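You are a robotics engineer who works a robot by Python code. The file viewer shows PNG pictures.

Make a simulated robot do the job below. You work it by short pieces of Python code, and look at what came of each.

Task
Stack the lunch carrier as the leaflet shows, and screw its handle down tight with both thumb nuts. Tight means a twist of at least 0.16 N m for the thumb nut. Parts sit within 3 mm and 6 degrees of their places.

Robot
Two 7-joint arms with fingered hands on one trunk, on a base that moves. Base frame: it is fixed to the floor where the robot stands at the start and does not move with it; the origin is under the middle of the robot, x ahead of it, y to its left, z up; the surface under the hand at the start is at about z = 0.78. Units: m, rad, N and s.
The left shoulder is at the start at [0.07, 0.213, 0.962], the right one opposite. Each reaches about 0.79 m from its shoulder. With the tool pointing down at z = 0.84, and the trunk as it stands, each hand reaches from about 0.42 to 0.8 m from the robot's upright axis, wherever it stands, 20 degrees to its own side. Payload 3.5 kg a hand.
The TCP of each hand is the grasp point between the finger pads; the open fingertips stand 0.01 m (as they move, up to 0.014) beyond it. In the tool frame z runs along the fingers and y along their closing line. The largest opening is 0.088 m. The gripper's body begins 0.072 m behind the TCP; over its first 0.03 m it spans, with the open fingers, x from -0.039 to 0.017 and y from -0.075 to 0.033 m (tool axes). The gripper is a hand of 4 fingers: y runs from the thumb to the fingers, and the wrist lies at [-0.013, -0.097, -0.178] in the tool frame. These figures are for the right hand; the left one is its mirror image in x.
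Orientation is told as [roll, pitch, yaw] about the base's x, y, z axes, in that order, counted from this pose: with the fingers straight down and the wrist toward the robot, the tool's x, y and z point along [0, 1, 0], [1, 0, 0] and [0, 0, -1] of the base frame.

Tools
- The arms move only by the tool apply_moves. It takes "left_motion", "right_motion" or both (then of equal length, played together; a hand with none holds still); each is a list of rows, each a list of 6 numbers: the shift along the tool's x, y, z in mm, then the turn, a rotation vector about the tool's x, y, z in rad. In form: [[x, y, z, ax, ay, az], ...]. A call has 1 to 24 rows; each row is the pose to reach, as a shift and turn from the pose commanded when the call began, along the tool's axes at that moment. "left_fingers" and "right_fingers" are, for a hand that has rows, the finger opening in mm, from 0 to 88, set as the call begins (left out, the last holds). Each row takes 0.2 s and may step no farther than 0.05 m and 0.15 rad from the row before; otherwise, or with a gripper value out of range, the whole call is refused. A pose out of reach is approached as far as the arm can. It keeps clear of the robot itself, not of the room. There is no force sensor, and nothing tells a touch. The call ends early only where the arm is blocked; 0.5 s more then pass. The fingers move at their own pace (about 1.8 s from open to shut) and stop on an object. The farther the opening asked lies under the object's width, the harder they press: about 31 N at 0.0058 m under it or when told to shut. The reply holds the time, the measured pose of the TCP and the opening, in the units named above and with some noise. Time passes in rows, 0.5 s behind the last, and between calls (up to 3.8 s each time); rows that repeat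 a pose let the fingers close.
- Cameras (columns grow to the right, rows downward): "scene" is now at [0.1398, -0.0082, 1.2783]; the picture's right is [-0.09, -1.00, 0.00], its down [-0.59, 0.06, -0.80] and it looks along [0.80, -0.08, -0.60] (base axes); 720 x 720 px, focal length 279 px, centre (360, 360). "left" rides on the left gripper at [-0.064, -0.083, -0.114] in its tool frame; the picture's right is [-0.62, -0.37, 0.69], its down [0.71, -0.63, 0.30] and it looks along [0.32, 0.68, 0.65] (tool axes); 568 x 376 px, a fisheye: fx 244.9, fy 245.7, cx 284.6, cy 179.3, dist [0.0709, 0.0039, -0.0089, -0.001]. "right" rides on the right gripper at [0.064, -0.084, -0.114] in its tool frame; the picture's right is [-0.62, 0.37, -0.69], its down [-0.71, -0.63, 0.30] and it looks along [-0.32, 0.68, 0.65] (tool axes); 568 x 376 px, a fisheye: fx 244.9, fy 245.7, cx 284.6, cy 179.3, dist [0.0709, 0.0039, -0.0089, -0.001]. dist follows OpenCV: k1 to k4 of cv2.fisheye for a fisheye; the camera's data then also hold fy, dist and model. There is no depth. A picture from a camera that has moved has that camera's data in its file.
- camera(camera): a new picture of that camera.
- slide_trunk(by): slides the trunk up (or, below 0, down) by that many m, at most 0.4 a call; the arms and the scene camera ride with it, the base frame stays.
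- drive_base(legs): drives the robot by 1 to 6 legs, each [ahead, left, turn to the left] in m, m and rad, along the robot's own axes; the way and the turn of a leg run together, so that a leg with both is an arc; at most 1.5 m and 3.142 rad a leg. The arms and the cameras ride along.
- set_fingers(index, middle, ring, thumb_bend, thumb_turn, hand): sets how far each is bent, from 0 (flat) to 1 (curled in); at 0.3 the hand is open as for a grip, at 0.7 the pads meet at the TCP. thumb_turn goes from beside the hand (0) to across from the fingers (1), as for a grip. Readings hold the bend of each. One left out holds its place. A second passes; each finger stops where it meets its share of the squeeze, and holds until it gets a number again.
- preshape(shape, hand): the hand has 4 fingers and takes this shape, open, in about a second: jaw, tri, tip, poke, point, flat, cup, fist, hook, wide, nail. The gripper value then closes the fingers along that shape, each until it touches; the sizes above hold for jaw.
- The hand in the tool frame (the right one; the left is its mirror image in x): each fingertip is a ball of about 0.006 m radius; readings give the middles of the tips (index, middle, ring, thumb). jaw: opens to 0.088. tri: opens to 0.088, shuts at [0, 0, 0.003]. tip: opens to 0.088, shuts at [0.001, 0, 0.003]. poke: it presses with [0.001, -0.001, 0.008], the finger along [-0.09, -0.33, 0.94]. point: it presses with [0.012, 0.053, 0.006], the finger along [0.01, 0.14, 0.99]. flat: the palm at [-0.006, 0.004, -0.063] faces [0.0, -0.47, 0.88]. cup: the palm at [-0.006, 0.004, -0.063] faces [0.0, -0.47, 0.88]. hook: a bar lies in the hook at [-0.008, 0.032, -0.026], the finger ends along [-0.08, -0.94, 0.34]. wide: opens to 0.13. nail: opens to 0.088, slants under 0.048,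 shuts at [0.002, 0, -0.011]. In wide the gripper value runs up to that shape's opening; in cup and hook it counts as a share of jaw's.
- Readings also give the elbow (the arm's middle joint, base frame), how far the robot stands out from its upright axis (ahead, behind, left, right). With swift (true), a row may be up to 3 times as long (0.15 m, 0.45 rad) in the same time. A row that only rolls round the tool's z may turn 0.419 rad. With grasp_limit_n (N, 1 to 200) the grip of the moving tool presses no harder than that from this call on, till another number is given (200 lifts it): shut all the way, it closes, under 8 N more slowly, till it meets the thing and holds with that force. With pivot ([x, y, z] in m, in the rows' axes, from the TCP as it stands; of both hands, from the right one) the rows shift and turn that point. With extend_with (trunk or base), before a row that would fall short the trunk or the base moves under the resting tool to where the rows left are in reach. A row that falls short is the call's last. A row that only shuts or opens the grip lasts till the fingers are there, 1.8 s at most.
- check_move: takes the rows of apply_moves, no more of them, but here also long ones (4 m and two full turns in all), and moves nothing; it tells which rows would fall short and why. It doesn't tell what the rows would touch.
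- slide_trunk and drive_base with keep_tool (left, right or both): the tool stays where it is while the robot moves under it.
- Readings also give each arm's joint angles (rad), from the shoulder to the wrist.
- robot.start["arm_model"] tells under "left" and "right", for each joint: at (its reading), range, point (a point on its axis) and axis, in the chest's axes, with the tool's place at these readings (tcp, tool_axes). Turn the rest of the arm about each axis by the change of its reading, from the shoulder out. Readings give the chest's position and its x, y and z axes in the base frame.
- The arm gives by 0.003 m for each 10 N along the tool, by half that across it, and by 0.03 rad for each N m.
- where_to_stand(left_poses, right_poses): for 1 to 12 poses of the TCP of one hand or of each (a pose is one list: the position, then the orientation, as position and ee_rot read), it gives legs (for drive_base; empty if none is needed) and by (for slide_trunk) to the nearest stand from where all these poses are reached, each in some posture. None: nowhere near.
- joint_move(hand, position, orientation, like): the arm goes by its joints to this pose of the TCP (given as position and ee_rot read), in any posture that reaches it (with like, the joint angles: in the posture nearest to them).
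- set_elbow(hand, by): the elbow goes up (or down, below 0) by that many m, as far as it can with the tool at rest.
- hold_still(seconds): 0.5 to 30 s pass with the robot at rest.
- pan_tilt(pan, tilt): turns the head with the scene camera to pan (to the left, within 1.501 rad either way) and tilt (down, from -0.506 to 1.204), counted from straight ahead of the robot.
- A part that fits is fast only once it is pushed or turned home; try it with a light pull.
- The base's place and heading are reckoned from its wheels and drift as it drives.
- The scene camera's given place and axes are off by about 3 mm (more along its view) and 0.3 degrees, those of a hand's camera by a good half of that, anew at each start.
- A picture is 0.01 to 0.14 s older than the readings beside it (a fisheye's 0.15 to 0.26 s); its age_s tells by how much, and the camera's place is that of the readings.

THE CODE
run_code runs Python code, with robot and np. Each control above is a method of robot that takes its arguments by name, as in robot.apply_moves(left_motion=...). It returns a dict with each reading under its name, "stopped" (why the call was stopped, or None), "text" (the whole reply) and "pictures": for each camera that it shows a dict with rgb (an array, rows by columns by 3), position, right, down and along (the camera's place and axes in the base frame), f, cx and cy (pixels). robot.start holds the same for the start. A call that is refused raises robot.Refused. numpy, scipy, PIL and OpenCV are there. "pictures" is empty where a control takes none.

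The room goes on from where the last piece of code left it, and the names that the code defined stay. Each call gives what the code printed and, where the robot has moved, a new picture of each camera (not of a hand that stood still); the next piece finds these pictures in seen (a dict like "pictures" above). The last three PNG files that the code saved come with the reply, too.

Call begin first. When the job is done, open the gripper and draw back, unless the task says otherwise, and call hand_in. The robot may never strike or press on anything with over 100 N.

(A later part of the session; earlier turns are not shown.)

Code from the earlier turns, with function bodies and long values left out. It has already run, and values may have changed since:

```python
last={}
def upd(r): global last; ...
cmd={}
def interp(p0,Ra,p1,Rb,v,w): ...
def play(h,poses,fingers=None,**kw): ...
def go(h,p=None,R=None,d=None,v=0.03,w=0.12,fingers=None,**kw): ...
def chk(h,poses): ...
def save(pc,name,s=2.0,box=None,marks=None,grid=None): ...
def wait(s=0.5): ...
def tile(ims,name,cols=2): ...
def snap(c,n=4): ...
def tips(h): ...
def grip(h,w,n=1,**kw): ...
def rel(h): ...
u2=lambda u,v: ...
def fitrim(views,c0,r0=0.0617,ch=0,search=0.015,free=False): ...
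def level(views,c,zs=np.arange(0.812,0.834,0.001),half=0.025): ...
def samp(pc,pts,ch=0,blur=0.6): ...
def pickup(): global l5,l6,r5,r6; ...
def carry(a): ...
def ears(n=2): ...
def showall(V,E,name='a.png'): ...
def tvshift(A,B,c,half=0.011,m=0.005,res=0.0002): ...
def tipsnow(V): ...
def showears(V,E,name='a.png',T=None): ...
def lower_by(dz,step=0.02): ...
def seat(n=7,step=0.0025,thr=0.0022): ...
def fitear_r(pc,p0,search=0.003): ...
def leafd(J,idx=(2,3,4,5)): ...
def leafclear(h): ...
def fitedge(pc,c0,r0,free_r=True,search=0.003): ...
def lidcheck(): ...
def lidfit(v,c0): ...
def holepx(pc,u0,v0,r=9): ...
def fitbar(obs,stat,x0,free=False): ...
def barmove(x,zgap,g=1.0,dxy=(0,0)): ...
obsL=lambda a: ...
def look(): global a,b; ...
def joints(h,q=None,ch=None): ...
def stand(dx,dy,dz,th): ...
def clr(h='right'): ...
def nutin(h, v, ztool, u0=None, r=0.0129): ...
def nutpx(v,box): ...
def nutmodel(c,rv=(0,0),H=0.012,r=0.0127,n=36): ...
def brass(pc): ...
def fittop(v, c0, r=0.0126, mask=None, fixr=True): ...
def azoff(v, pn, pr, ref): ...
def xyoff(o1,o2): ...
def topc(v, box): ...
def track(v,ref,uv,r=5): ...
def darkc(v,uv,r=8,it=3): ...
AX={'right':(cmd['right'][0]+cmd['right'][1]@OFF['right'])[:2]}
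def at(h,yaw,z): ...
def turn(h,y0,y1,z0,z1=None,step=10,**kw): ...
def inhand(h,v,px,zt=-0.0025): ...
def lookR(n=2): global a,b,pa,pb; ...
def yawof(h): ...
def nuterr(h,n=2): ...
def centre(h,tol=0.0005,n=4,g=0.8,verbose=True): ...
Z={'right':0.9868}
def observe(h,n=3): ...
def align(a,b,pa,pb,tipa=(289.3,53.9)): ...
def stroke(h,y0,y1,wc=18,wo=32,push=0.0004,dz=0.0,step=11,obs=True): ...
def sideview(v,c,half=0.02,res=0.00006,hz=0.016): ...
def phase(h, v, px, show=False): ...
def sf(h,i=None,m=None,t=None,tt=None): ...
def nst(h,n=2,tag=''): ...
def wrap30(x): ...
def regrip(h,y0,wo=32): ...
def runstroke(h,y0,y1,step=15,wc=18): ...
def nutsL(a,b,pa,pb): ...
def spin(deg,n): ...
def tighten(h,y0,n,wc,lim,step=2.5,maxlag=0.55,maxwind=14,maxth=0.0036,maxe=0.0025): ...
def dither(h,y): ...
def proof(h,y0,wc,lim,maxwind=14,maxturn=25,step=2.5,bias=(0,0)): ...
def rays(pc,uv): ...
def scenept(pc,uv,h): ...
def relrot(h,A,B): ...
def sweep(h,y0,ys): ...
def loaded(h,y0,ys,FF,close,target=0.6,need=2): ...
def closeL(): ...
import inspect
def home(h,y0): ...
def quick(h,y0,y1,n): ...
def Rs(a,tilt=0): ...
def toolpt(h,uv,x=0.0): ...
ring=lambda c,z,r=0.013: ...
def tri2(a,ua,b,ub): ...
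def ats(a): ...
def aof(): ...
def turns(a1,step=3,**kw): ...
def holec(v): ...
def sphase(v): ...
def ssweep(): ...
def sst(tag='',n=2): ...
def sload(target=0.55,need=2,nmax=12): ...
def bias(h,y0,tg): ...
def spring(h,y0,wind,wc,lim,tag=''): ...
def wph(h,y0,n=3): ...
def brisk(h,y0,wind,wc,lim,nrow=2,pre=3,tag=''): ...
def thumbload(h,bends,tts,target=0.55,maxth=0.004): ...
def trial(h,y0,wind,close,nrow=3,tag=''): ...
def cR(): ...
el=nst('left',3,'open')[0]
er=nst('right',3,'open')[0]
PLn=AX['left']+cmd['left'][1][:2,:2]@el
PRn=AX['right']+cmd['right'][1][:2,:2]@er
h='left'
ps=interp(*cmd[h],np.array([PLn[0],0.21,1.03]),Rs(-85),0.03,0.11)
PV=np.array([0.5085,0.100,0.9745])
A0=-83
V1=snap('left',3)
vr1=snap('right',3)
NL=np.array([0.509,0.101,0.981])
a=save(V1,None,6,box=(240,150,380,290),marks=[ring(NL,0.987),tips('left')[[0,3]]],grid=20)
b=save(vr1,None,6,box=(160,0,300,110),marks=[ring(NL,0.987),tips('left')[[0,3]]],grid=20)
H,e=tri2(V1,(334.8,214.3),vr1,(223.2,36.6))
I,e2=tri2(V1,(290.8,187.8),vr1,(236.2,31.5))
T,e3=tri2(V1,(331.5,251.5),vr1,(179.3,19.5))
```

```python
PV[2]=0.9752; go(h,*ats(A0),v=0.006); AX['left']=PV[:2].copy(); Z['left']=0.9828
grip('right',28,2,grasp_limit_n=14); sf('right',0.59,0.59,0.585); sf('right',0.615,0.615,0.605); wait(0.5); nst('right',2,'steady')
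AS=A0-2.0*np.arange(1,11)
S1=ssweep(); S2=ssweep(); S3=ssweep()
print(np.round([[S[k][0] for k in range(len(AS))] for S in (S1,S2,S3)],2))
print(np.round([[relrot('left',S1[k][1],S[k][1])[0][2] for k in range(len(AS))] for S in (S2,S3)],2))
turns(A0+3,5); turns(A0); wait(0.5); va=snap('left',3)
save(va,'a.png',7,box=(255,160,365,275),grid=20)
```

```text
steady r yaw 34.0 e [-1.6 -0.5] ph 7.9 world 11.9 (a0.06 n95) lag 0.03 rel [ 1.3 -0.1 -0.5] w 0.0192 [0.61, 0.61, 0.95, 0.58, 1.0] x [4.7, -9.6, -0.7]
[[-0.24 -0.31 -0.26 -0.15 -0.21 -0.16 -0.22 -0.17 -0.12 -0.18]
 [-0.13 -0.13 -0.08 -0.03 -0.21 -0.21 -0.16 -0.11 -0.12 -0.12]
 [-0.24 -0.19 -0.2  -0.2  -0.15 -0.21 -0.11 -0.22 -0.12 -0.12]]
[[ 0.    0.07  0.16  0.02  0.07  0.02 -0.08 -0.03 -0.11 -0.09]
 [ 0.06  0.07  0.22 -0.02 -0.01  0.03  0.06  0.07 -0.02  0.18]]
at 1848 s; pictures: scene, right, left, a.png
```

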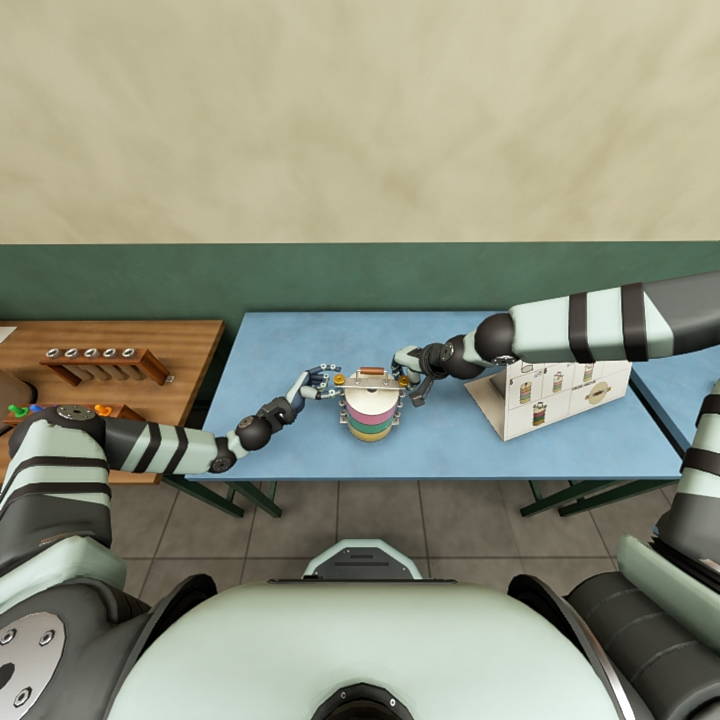

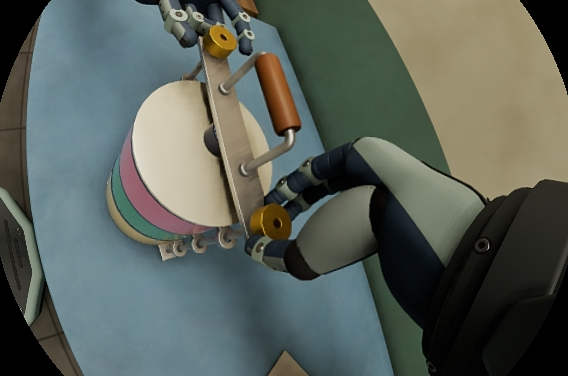

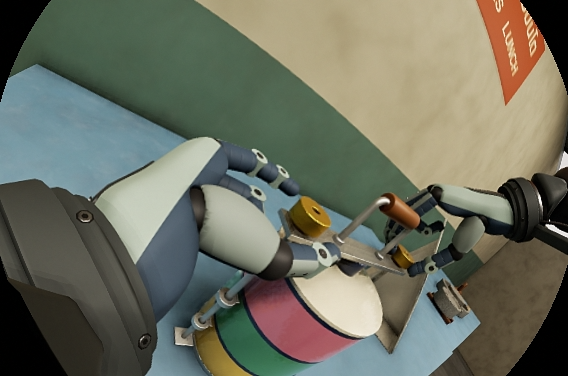

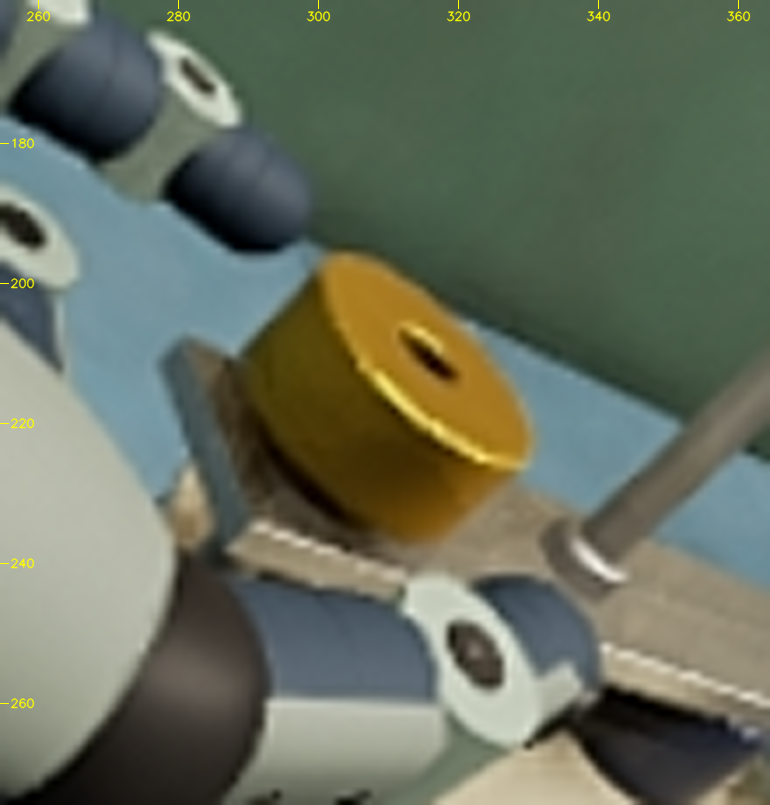

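```python
PS=np.array([315.5,211.0])
src=inspect.getsource(sphase).replace('zt=0.0058','zt=0.0125'); exec(src)
def sph(v,a):
    try: p=sphase(v); return (p[0]+a+90)%30,p[1]
    except Exception: return np.nan,0
def sload(close,SS,target=0.5,need=2,nmax=10):
    v=snap('left',3); print('open ph %.1f (a%.2f)'%sph(v,aof()),rel('left')); ims=[v]; rims=[snap('right',1)]; rec=[]
    close(); v0=snap('left',2); T0=np.array(last['left_fingertips'])[[0,3]]; px0=holec(v0); ims.append(v0); rims.append(snap('right',1))
    print('shut',rel('left'),last['left_width'],(T0*1000).round(1).tolist(),px0)
    if abs(T0[:,0]+0.0046).max()>0.003: print('off line'); return rec,ims,rims
    for k,a in enumerate(AS[:nmax]):
        play('left',[ats(a)]); r1=rel('left')[1][2]; T=np.array(last['left_fingertips'])[[0,3]]
        if np.abs(T-T0)[:,0].max()>0.003: print('rides',T); break
        wait(0.5); v=snap('left',1); ims.append(v); rims.append(snap('right',1)); b=np.mean([S[k][0] for S in SS])
        cam=np.mean([relrot('left',S[k][1],v)[0] for S in SS],0); rl=rel('left')[1][2]-b
        px=holec(v); T=np.array(last['left_fingertips'])[[0,3]]; rec.append((A0-a,cam[2],rl,r1-b))
        print('turn %4.1f give cam'%(A0-a),cam.round(2),'read %.2f (first %.2f) -> %.2f N m'%(rl,r1-b,np.radians(cam[2])/0.03),'ph %.1f (a%.2f)'%sph(v,a),'px',(px-px0).round(1),'w',last['left_width'],(T*1000).round(1).tolist())
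        if len(rec)>=need and np.mean([r[1] for r in rec[-need:]])>target: print('enough twist'); break
        if np.abs(T-T0)[:,0].max()>0.0028 or np.linalg.norm(px-px0)>5 or np.abs(T-T0)[:,1].max()>0.005: print('grip gives'); break
    return rec,ims,rims
def cL(): sf('left',0.56,None,0.57); sf('left',0.618,None,0.628)
try:
    rec,ims,rims=sload(cL,(S1,S2,S3))
finally:
    sf('left',0.55,None,0.56)
wait(0.5); va=snap('left',3); print('open ph %.1f (a%.2f)'%sph(va,aof()),rel('left'))
tile([save(v,None,4,box=(270,165,360,265)) for v in ims+[va]],'a.png',5)
tile([save(v,None,4,box=(175,0,265,80)) for v in rims+[snap('right',1)]],'b.png',5)
```

```text
open ph 0.7 (a0.10) (array([ 1.3, -0.7, -0.8]), array([-0.18, -0.08, -0.24]))
shut (array([ 0.1, -0.3,  0.1]), array([-0.17, -0.14, -0.24])) 0.0189 [[-5.5, 16.1, 3.1], [-3.8, -18.6, 2.0]] [314.85 210.5 ]
turn  2.0 give cam [-0.07 -0.07 -0.14] read -0.10 (first 0.01) -> -0.08 N m ph 2.8 (a0.08) px [-0.2 -0.7] w 0.019 [[-5.0, 16.9, 2.6], [-4.3, -17.0, 3.1]]
turn  4.0 give cam [ 0.09 -0.18 -0.02] read 0.07 (first 0.07) -> -0.01 N m ph 0.9 (a0.06) px [-0.3 -0.5] w 0.019 [[-5.3, 16.0, 2.7], [-4.3, -17.0, 3.1]]
turn  6.0 give cam [ 0.11 -0.16  0.07] read 0.10 (first 0.10) -> 0.04 N m ph 0.0 (a0.10) px [ 0.1 -1.1] w 0.019 [[-5.9, 17.0, 2.4], [-4.3, -17.0, 3.1]]
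turn  8.0 give cam [0.12 0.12 0.1 ] read 0.27 (first 0.27) -> 0.06 N m ph 1.1 (a0.08) px [ 1.1 -1.8] w 0.0191 [[-5.9, 17.0, 2.4], [-4.3, -17.0, 3.1]]
turn 10.0 give cam [0.11 0.29 0.1 ] read 0.21 (first 0.21) -> 0.06 N m ph 0.6 (a0.11) px [ 2.8 -1.8] w 0.0188 [[-5.9, 17.0, 2.4], [-4.3, -17.0, 3.1]]
turn 12.0 give cam [-0.04  0.28  0.21] read 0.21 (first 0.21) -> 0.12 N m ph 1.8 (a0.14) px [ 2.1 -1.3] w 0.0187 [[-5.9, 17.0, 2.4], [-4.3, -17.0, 3.1]]
turn 14.0 give cam [ 0.03 -0.2   0.27] read 0.28 (first 0.28) -> 0.16 N m ph 3.5 (a0.10) px [ 2.6 -0.9] w 0.0188 [[-5.9, 17.0, 2.4], [-4.3, -17.0, 3.1]]
turn 16.0 give cam [-0.03 -0.29  0.25] read 0.35 (first 0.35) -> 0.14 N m ph 29.6 (a0.06) px [ 2.6 -0.9] w 0.0201 [[-3.8, 16.8, 3.7], [-3.3, -17.3, 3.0]]
turn 18.0 give cam [ 0.12 -0.2   0.09] read 0.06 (first 0.06) -> 0.05 N m ph 0.1 (a0.11) px [ 3.1 -0.9] w 0.0187 [[-4.9, 17.0, 3.1], [-4.5, -16.8, 4.2]]
turn 20.0 give cam [-0.1  -0.13  0.1 ] read 0.08 (first 0.08) -> 0.06 N m ph 3.5 (a0.07) px [ 3.1 -0.7] w 0.0188 [[-4.9, 17.0, 3.1], [-4.5, -16.8, 4.2]]
open ph 4.7 (a0.07) (array([ 1.2,  0.5, -1.5]), array([-0.27, -0.11, -0.06]))
at 1863 s; pictures: scene, left, a.png, b.png
```

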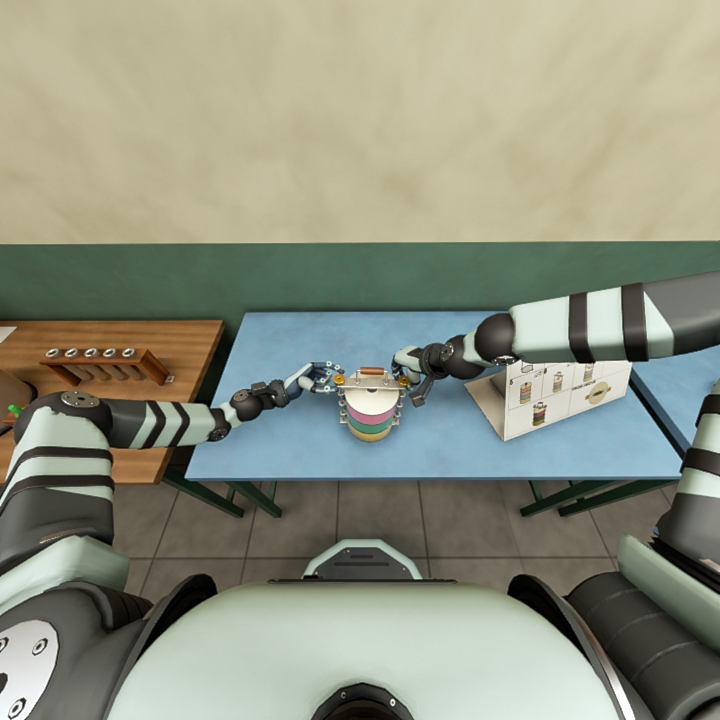

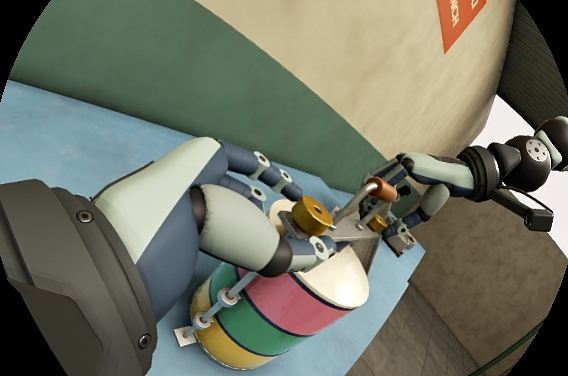

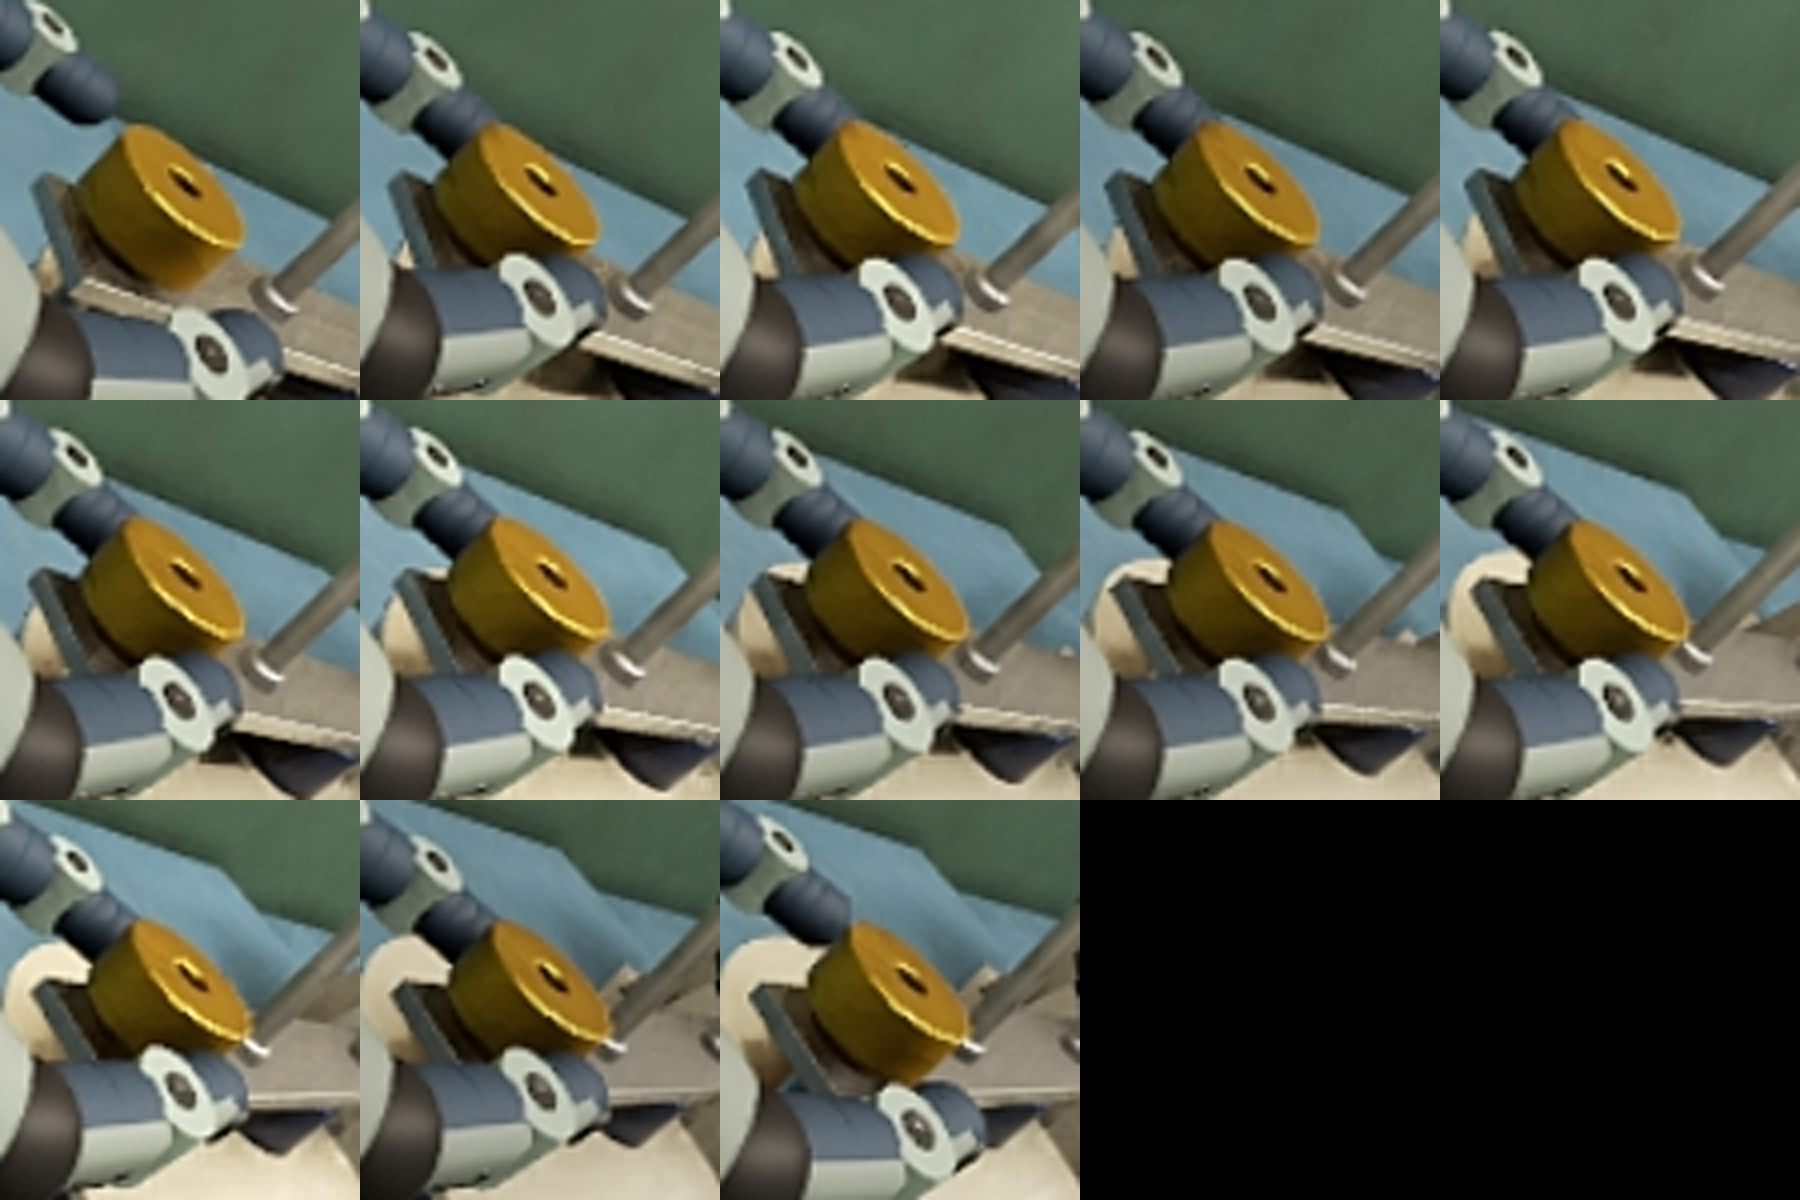

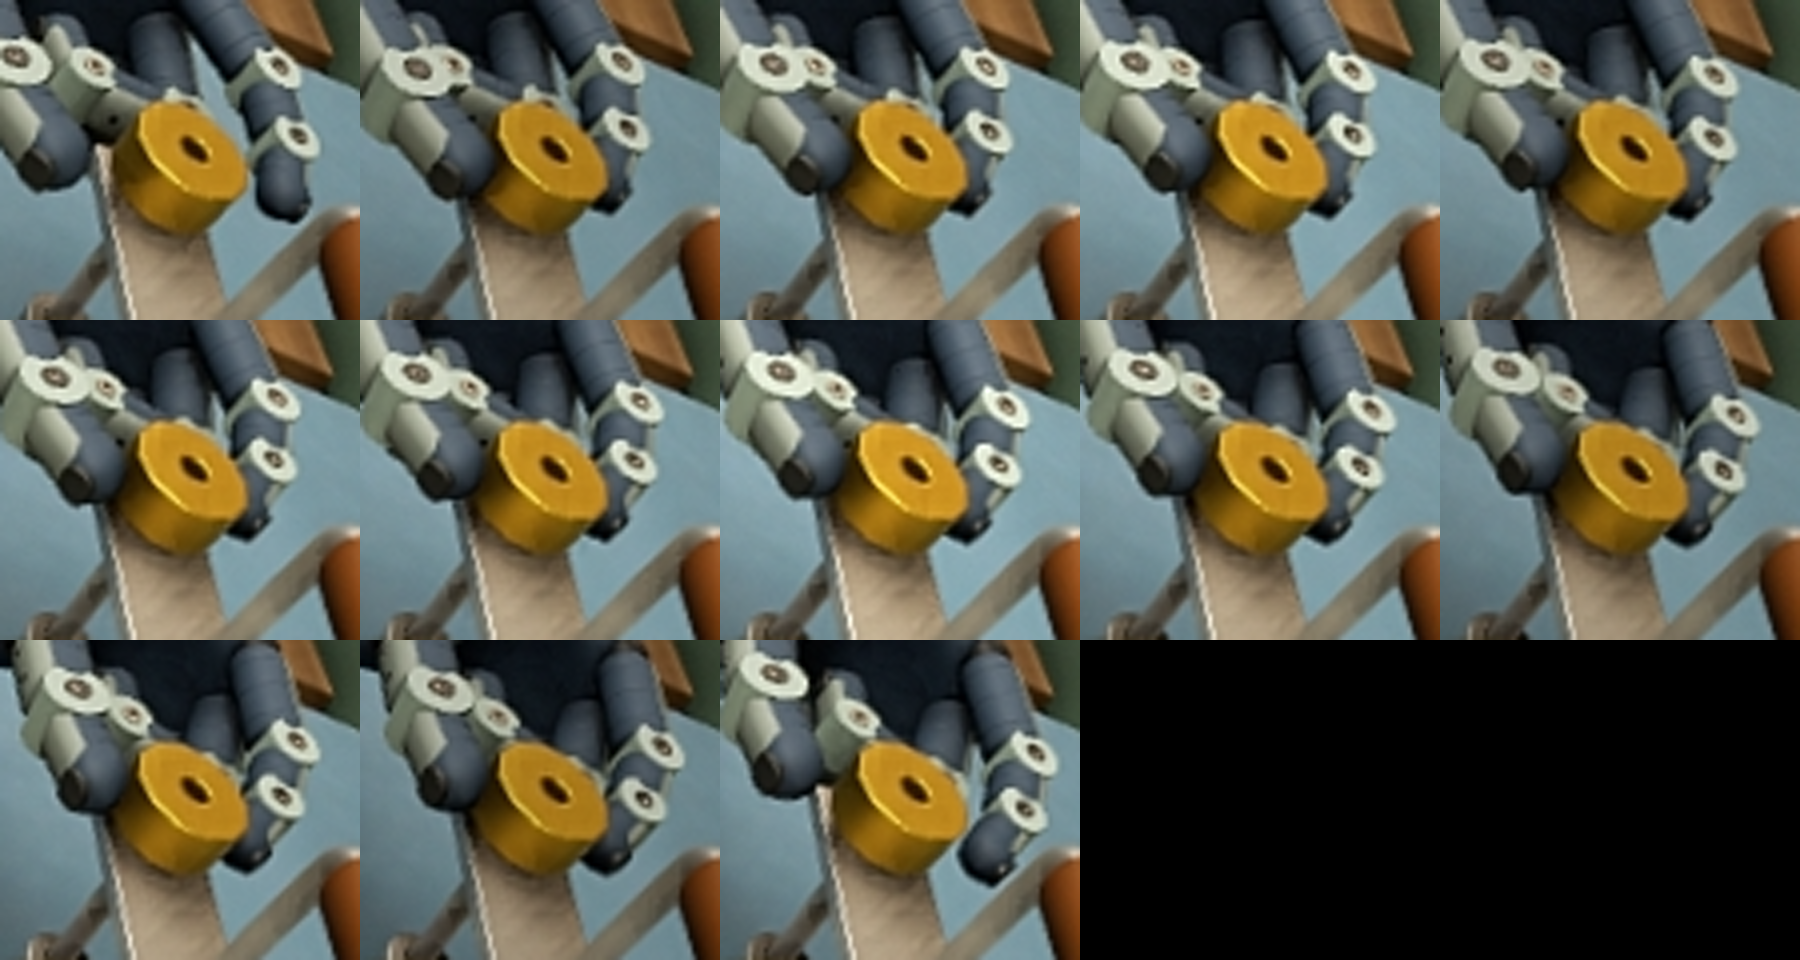

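```python
sf('left',0.52,None,0.53); PV[:2]+=0.001*Rs(-90)[:2,2]
S1=ssweep(); S2=ssweep(); print(np.round([[S[k][0] for k in range(len(AS))] for S in (S1,S2)],2))
turns(A0+3,5); turns(A0,grasp_limit_n=200); wait(0.5)
def cL(): sf('left',0.56,None,0.57); sf('left',0.627,None,0.637)
def release():
    T=np.array(last['left_fingertips'])[[0,3]]
    if T[:,0].min()<-0.0095: print('a tip is high: not opening blindly',T); return
    sf('left',0.55,None,0.56)
try:
    rec,ims,rims=sload(cL,(S1,S2),target=0.55)
finally:
    release()
wait(0.5); va=snap('left',3); print('open ph %.1f (a%.2f)'%sph(va,aof()),rel('left'))
tile([save(v,None,4,box=(270,165,360,265)) for v in ims+[va]],'a.png',5)
tile([save(v,None,4,box=(175,0,265,80)) for v in rims+[snap('right',1)]],'b.png',5)
```

```text
[[-0.07 -0.14 -0.08 -0.03 -0.04 -0.1  -0.05 -0.05 -0.17 -0.06]
 [-0.13 -0.08 -0.14 -0.03 -0.04 -0.21  0.01 -0.05 -0.06 -0.01]]
open ph 28.9 (a0.07) (array([-1.2,  0.8, -1.3]), array([-0.31,  0.08,  0.1 ]))
shut (array([-0.5, -0.2, -0.2]), array([-0.35, -0.04, -0.01])) 0.0181 [[-3.6, 16.9, 4.2], [-4.2, -15.1, 3.0]] [315.45 208.67]
turn  2.0 give cam [-0.03  0.31  0.2 ] read 0.08 (first 0.20) -> 0.11 N m ph 2.0 (a0.13) px [ 1.9 -0.3] w 0.0183 [[-6.4, 16.4, 3.2], [-5.8, -16.6, 2.6]]
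grip gives
open ph 2.3 (a0.07) (array([-0.1, -0.3, -0.9]), array([-0.24,  0.04, -0.02]))
at 1897 s; pictures: scene, left, a.png, b.png
```

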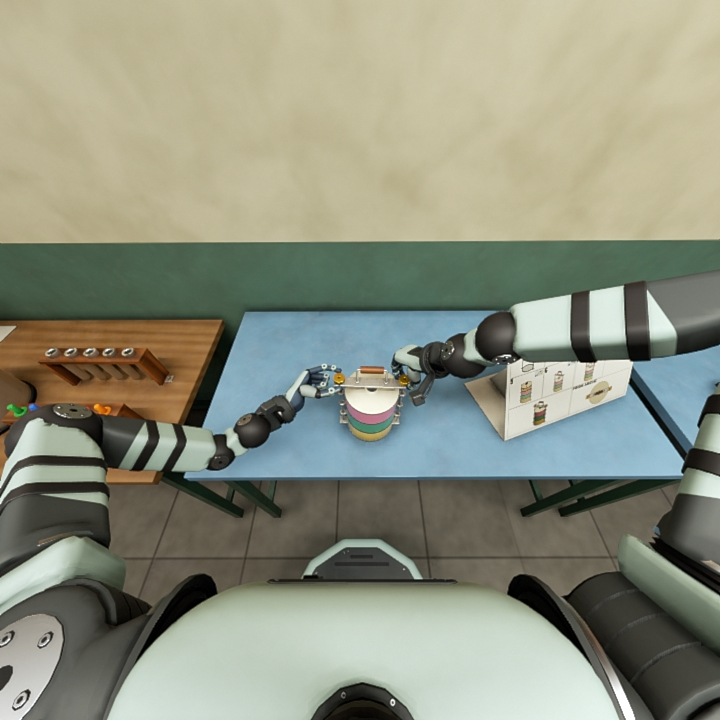

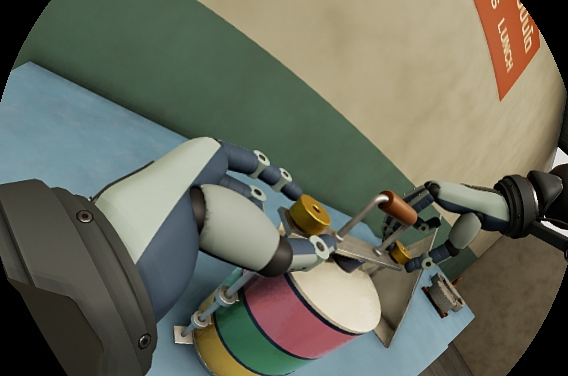

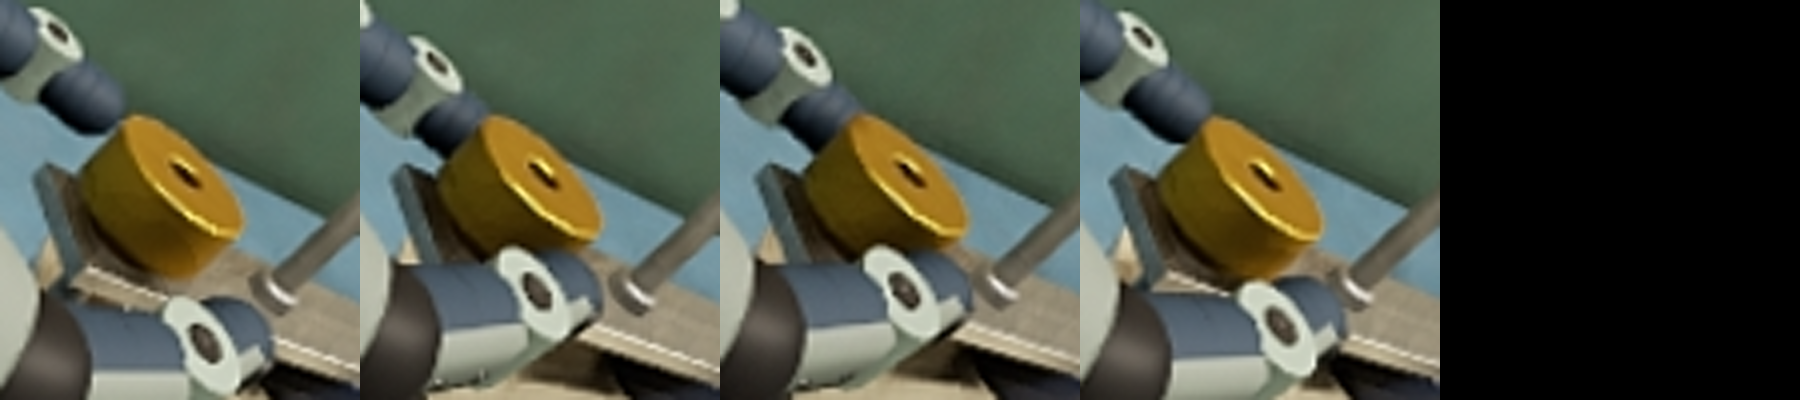

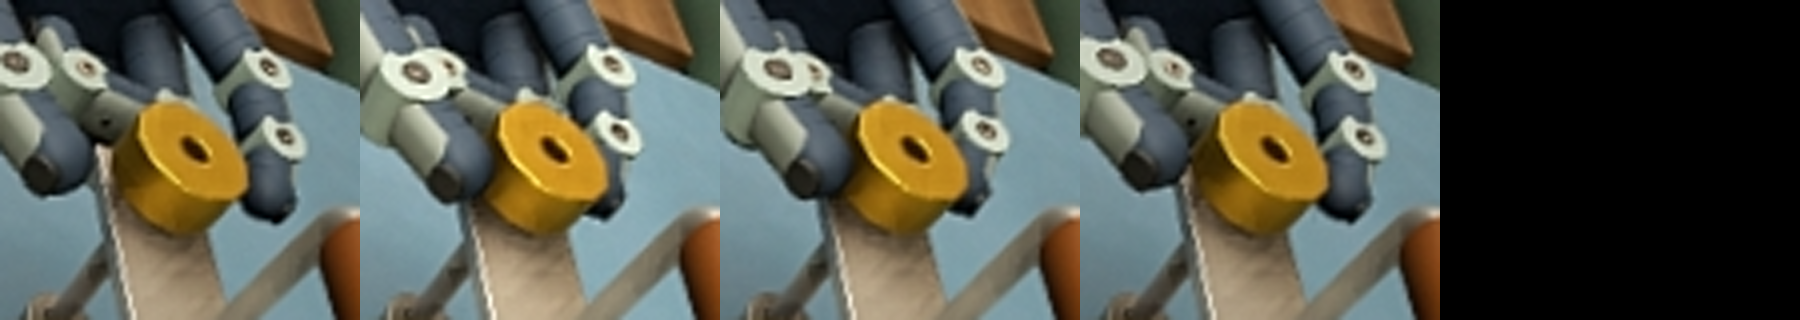

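```python
src=inspect.getsource(sload)
src=src.replace("if np.abs(T-T0)[:,0].max()>0.003:","if T[:,0].min()<-0.0085 or T[:,0].max()>0.0:").replace("np.abs(T-T0)[:,0].max()>0.0028 or","T[:,0].min()<-0.0085 or T[:,0].max()>0.0 or").replace("np.linalg.norm(px-px0)>5","np.linalg.norm(px-px0)>5.5")
exec(src); SLOAD=src
sf('left',0.52,None,0.53); turns(A0+3,5); turns(A0); wait(0.5)
try:
    rec,ims,rims=sload(cL,(S1,S2),target=0.55)
finally:
    release()
wait(0.5); va=snap('left',3); print('open ph %.1f (a%.2f)'%sph(va,aof()),rel('left'))
tile([save(v,None,4,box=(270,165,360,265)) for v in ims+[va]],'a.png',5)
tile([save(v,None,4,box=(175,0,265,80)) for v in rims+[snap('right',1)]],'b.png',5)
```

```text
open ph 2.7 (a0.07) (array([ 0.1, -0.1, -2.4]), array([-0.3 , -0.04, -0.18]))
shut (array([-0.3, -0. , -2.3]), array([-0.3 , -0.04, -0.18])) 0.0177 [[-6.3, 16.3, 3.9], [-4.8, -16.3, 3.6]] [316.5  208.62]
turn  2.0 give cam [-0.17  0.32  0.02] read 0.09 (first 0.09) -> 0.01 N m ph 0.8 (a0.10) px [-0.5  0. ] w 0.0178 [[-6.3, 16.3, 3.9], [-3.5, -17.0, 2.9]]
turn  4.0 give cam [-0.    0.05  0.18] read 0.09 (first 0.20) -> 0.11 N m ph 1.9 (a0.10) px [-0.6  0.2] w 0.0177 [[-6.3, 16.3, 3.9], [-3.5, -17.0, 2.9]]
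turn  6.0 give cam [-0.11  0.09  0.27] read 0.31 (first 0.31) -> 0.16 N m ph 2.0 (a0.09) px [-0.5  0.7] w 0.0178 [[-6.3, 16.3, 3.9], [-3.5, -17.0, 2.9]]
turn  8.0 give cam [-0.06  0.17  0.07] read -0.06 (first 0.23) -> 0.04 N m ph 29.5 (a0.11) px [-1.9  0.5] w 0.0183 [[-3.4, 16.3, 3.7], [-3.5, -17.0, 2.9]]
turn 10.0 give cam [0.08 0.13 0.14] read 0.00 (first 0.12) -> 0.08 N m ph 0.5 (a0.10) px [-2.1  0.2] w 0.0188 [[-5.2, 17.1, 3.4], [-3.2, -17.8, 3.1]]
turn 12.0 give cam [ 0.02 -0.29  0.02] read 0.11 (first 0.11) -> 0.01 N m ph 1.3 (a0.12) px [-1.9  0.3] w 0.0188 [[-5.4, 16.6, 2.9], [-4.0, -17.3, 3.4]]
turn 14.0 give cam [-0.14  0.05  0.11] read 0.09 (first 0.09) -> 0.06 N m ph 3.0 (a0.06) px [-2.4 -0.1] w 0.0183 [[-5.9, 16.6, 4.4], [-4.4, -17.6, 2.6]]
turn 16.0 give cam [-0.34  0.29  0.01] read 0.05 (first 0.00) -> 0.00 N m ph 28.8 (a0.06) px [-1.7  0.3] w 0.0182 [[-6.1, 17.0, 4.2], [-4.1, -16.1, 3.8]]
turn 18.0 give cam [-0.1   0.06 -0.  ] read -0.12 (first -0.06) -> -0.00 N m ph 29.0 (a0.11) px [-0.3  0.5] w 0.0189 [[-6.7, 17.9, 3.6], [-7.4, -16.5, 2.1]]
turn 20.0 give cam [ 0.08  0.21 -0.05] read -0.03 (first -0.03) -> -0.03 N m ph 0.1 (a0.08) px [ 0.1 -1.1] w 0.0184 [[-7.8, 16.8, 4.0], [-5.8, -16.2, 2.4]]
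open ph 2.7 (a0.09) (array([ 0.5,  0.1, -1.3]), array([-0.27, -0.11, -0.12]))
at 1915 s; pictures: scene, left, a.png, b.png
```

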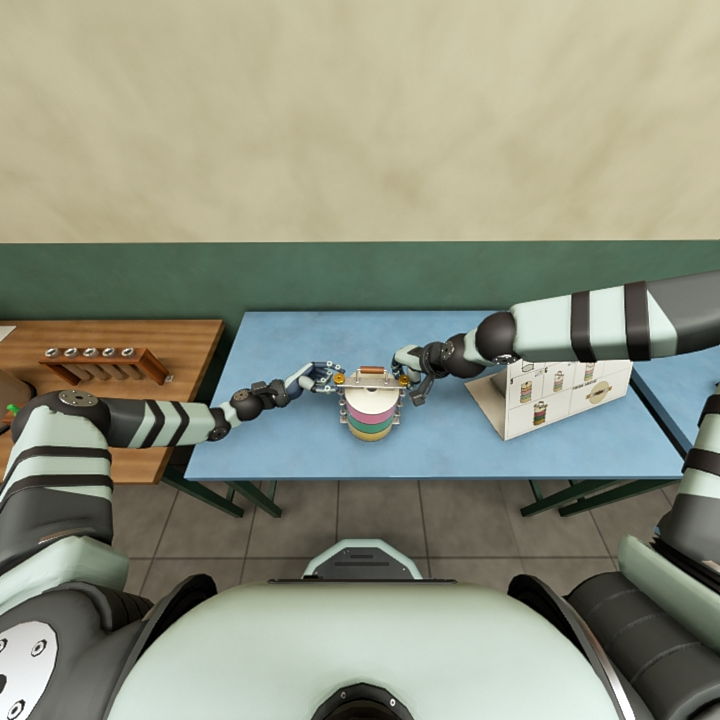

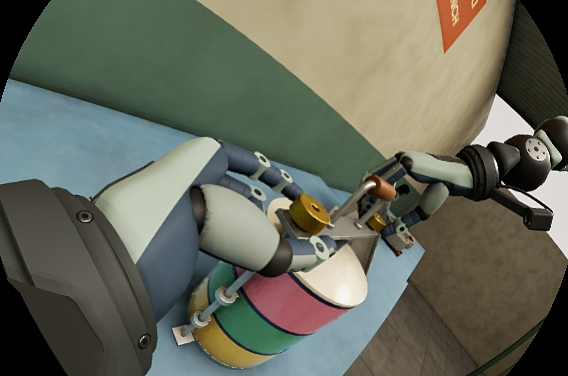

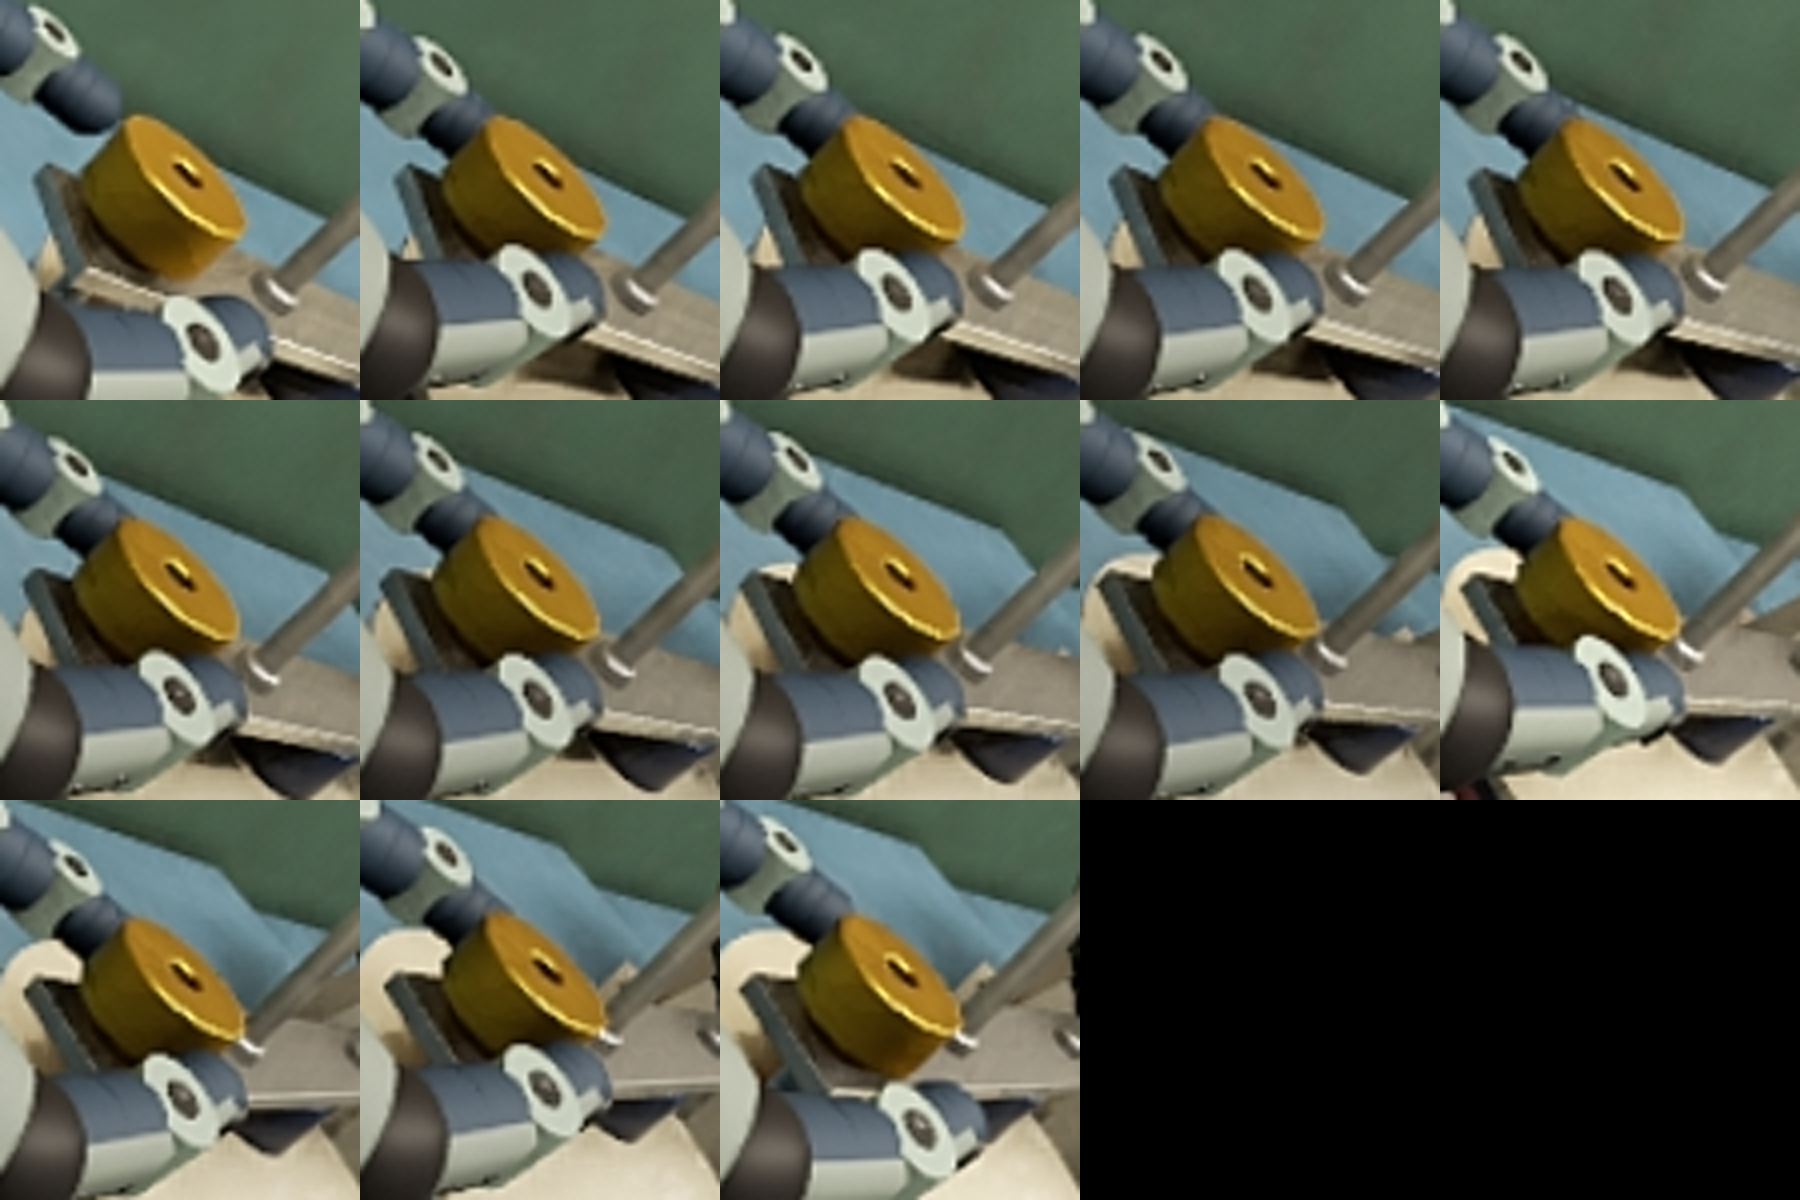

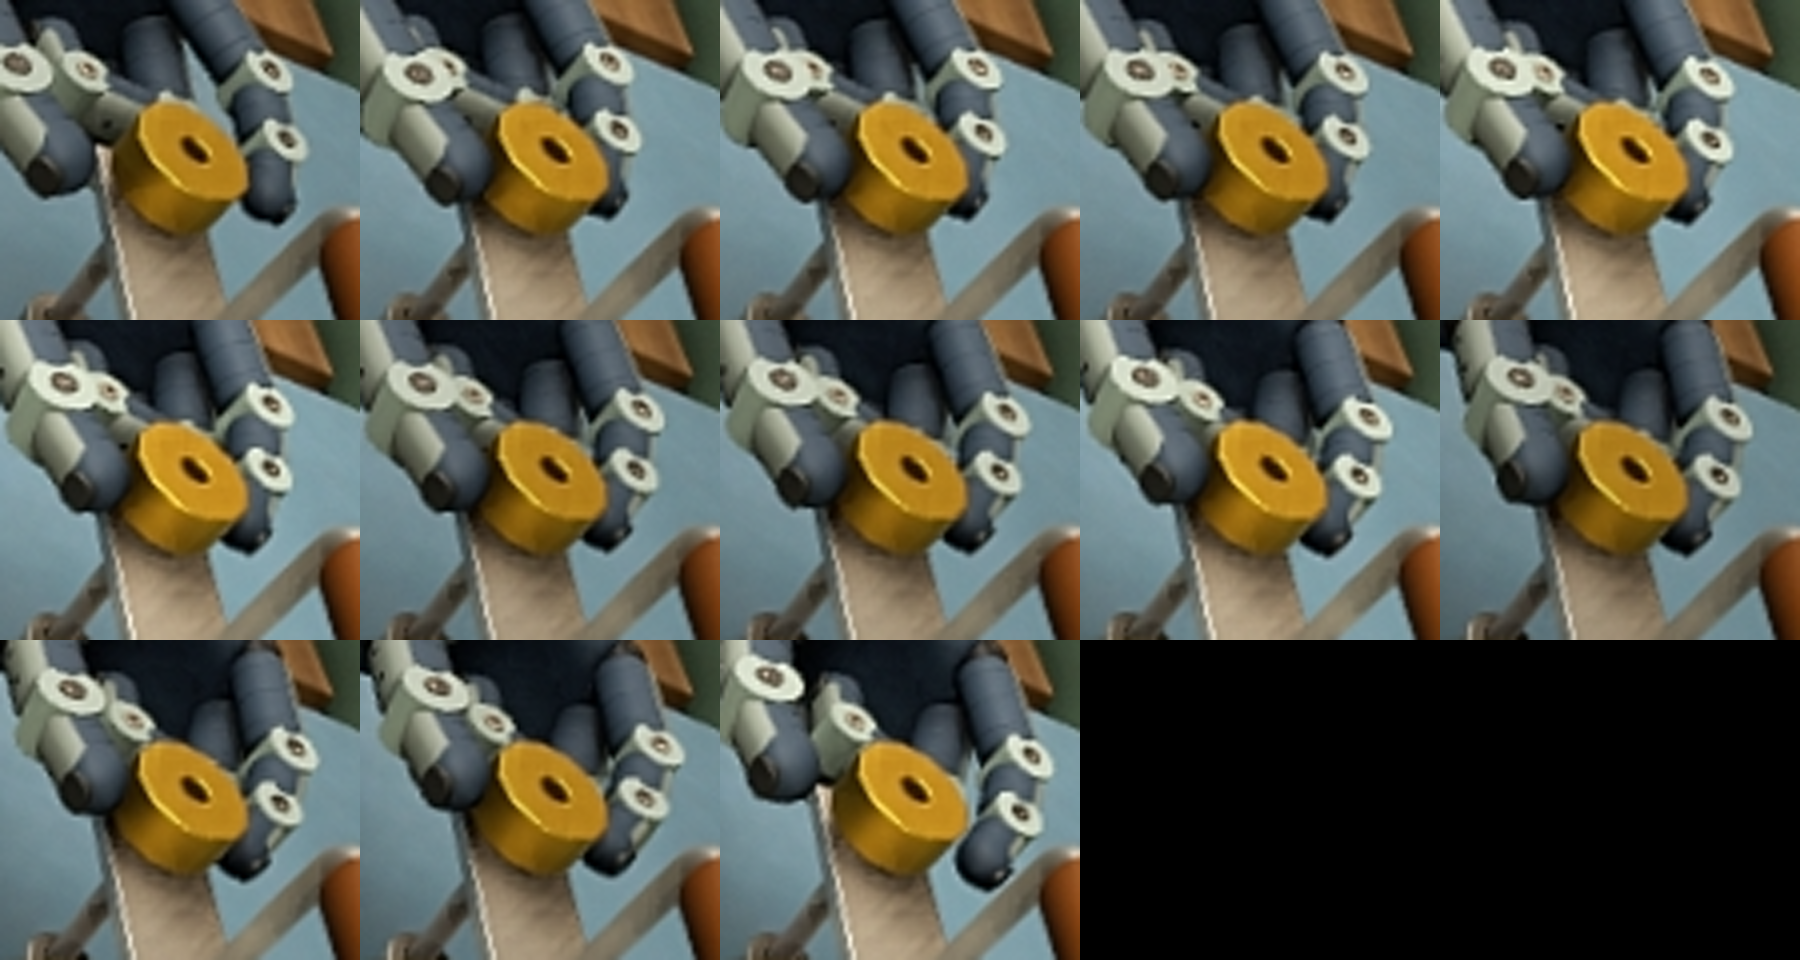

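```python
def ft(tag=''):
    T=(np.array(last['left_fingertips'])[[0,3]]*1000).round(1); print(tag,T.tolist(),'sep %.1f'%(T[0,1]-T[1,1]),last['left_width'],last['left_bend'],rel('left')); return T
sf('left',0.52,None,0.53); turns(A0+3,5); turns(A0); wait(0.5); ims=[snap('left',1)]
try:
    cL(); ft('both'); ims.append(snap('left',1))
    for kw in (dict(t=0.645),dict(i=0.635),dict(t=0.65),dict(i=0.64)):
        sf('left',**kw); T=ft(str(kw)); ims.append(snap('left',1))
        if T[:,0].min()<-8: break
finally:
    release()
ft('open'); tile([save(v,None,4,box=(270,165,360,265)) for v in ims],'a.png',3)
```

```text
both [[-4.8, 17.1, 2.3], [-4.2, -16.3, 2.5]] sep 33.4 0.0181 [0.6, 1.0, 1.0, 0.63, 0.99] (array([ 0.5,  0. , -1. ]), array([-0.25, -0.38, -0.13]))
{'t': 0.645} [[-5.0, 17.3, 4.7], [-4.1, -16.9, 3.7]] sep 34.2 0.019 [0.6, 1.0, 1.0, 0.64, 0.98] (array([ 0.3,  0.3, -1.9]), array([-0.27, -0.26, -0.13]))
{'i': 0.635} [[-4.7, 17.7, 5.3], [-4.4, -14.5, 3.0]] sep 32.2 0.0176 [0.58, 1.0, 1.0, 0.61, 0.99] (array([ 0.6,  0.1, -1.5]), array([-0.27, -0.26, -0.13]))
{'t': 0.65} [[-4.6, 15.5, 4.3], [-4.2, -17.3, 2.0]] sep 32.8 0.0185 [0.6, 1.0, 1.0, 0.59, 0.99] (array([ 2.4, -0.2,  0. ]), array([-0.5 , -0.24,  0.05]))
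{'i': 0.64} [[-7.3, 19.7, 3.8], [-5.9, -14.6, 2.4]] sep 34.3 0.0183 [0.57, 1.0, 1.0, 0.62, 0.98] (array([ 0.4, -0. , -2.5]), array([-0.18, -0.08, -0.01]))
open [[-5.3, 21.8, 4.2], [-5.2, -24.8, 2.4]] sep 46.6 0.0309 [0.55, 1.0, 1.0, 0.54, 0.97] (array([ 1.4,  0.5, -0.8]), array([-0.38, -0.28, -0.07]))
at 1925 s; pictures: scene, left, a.png
```

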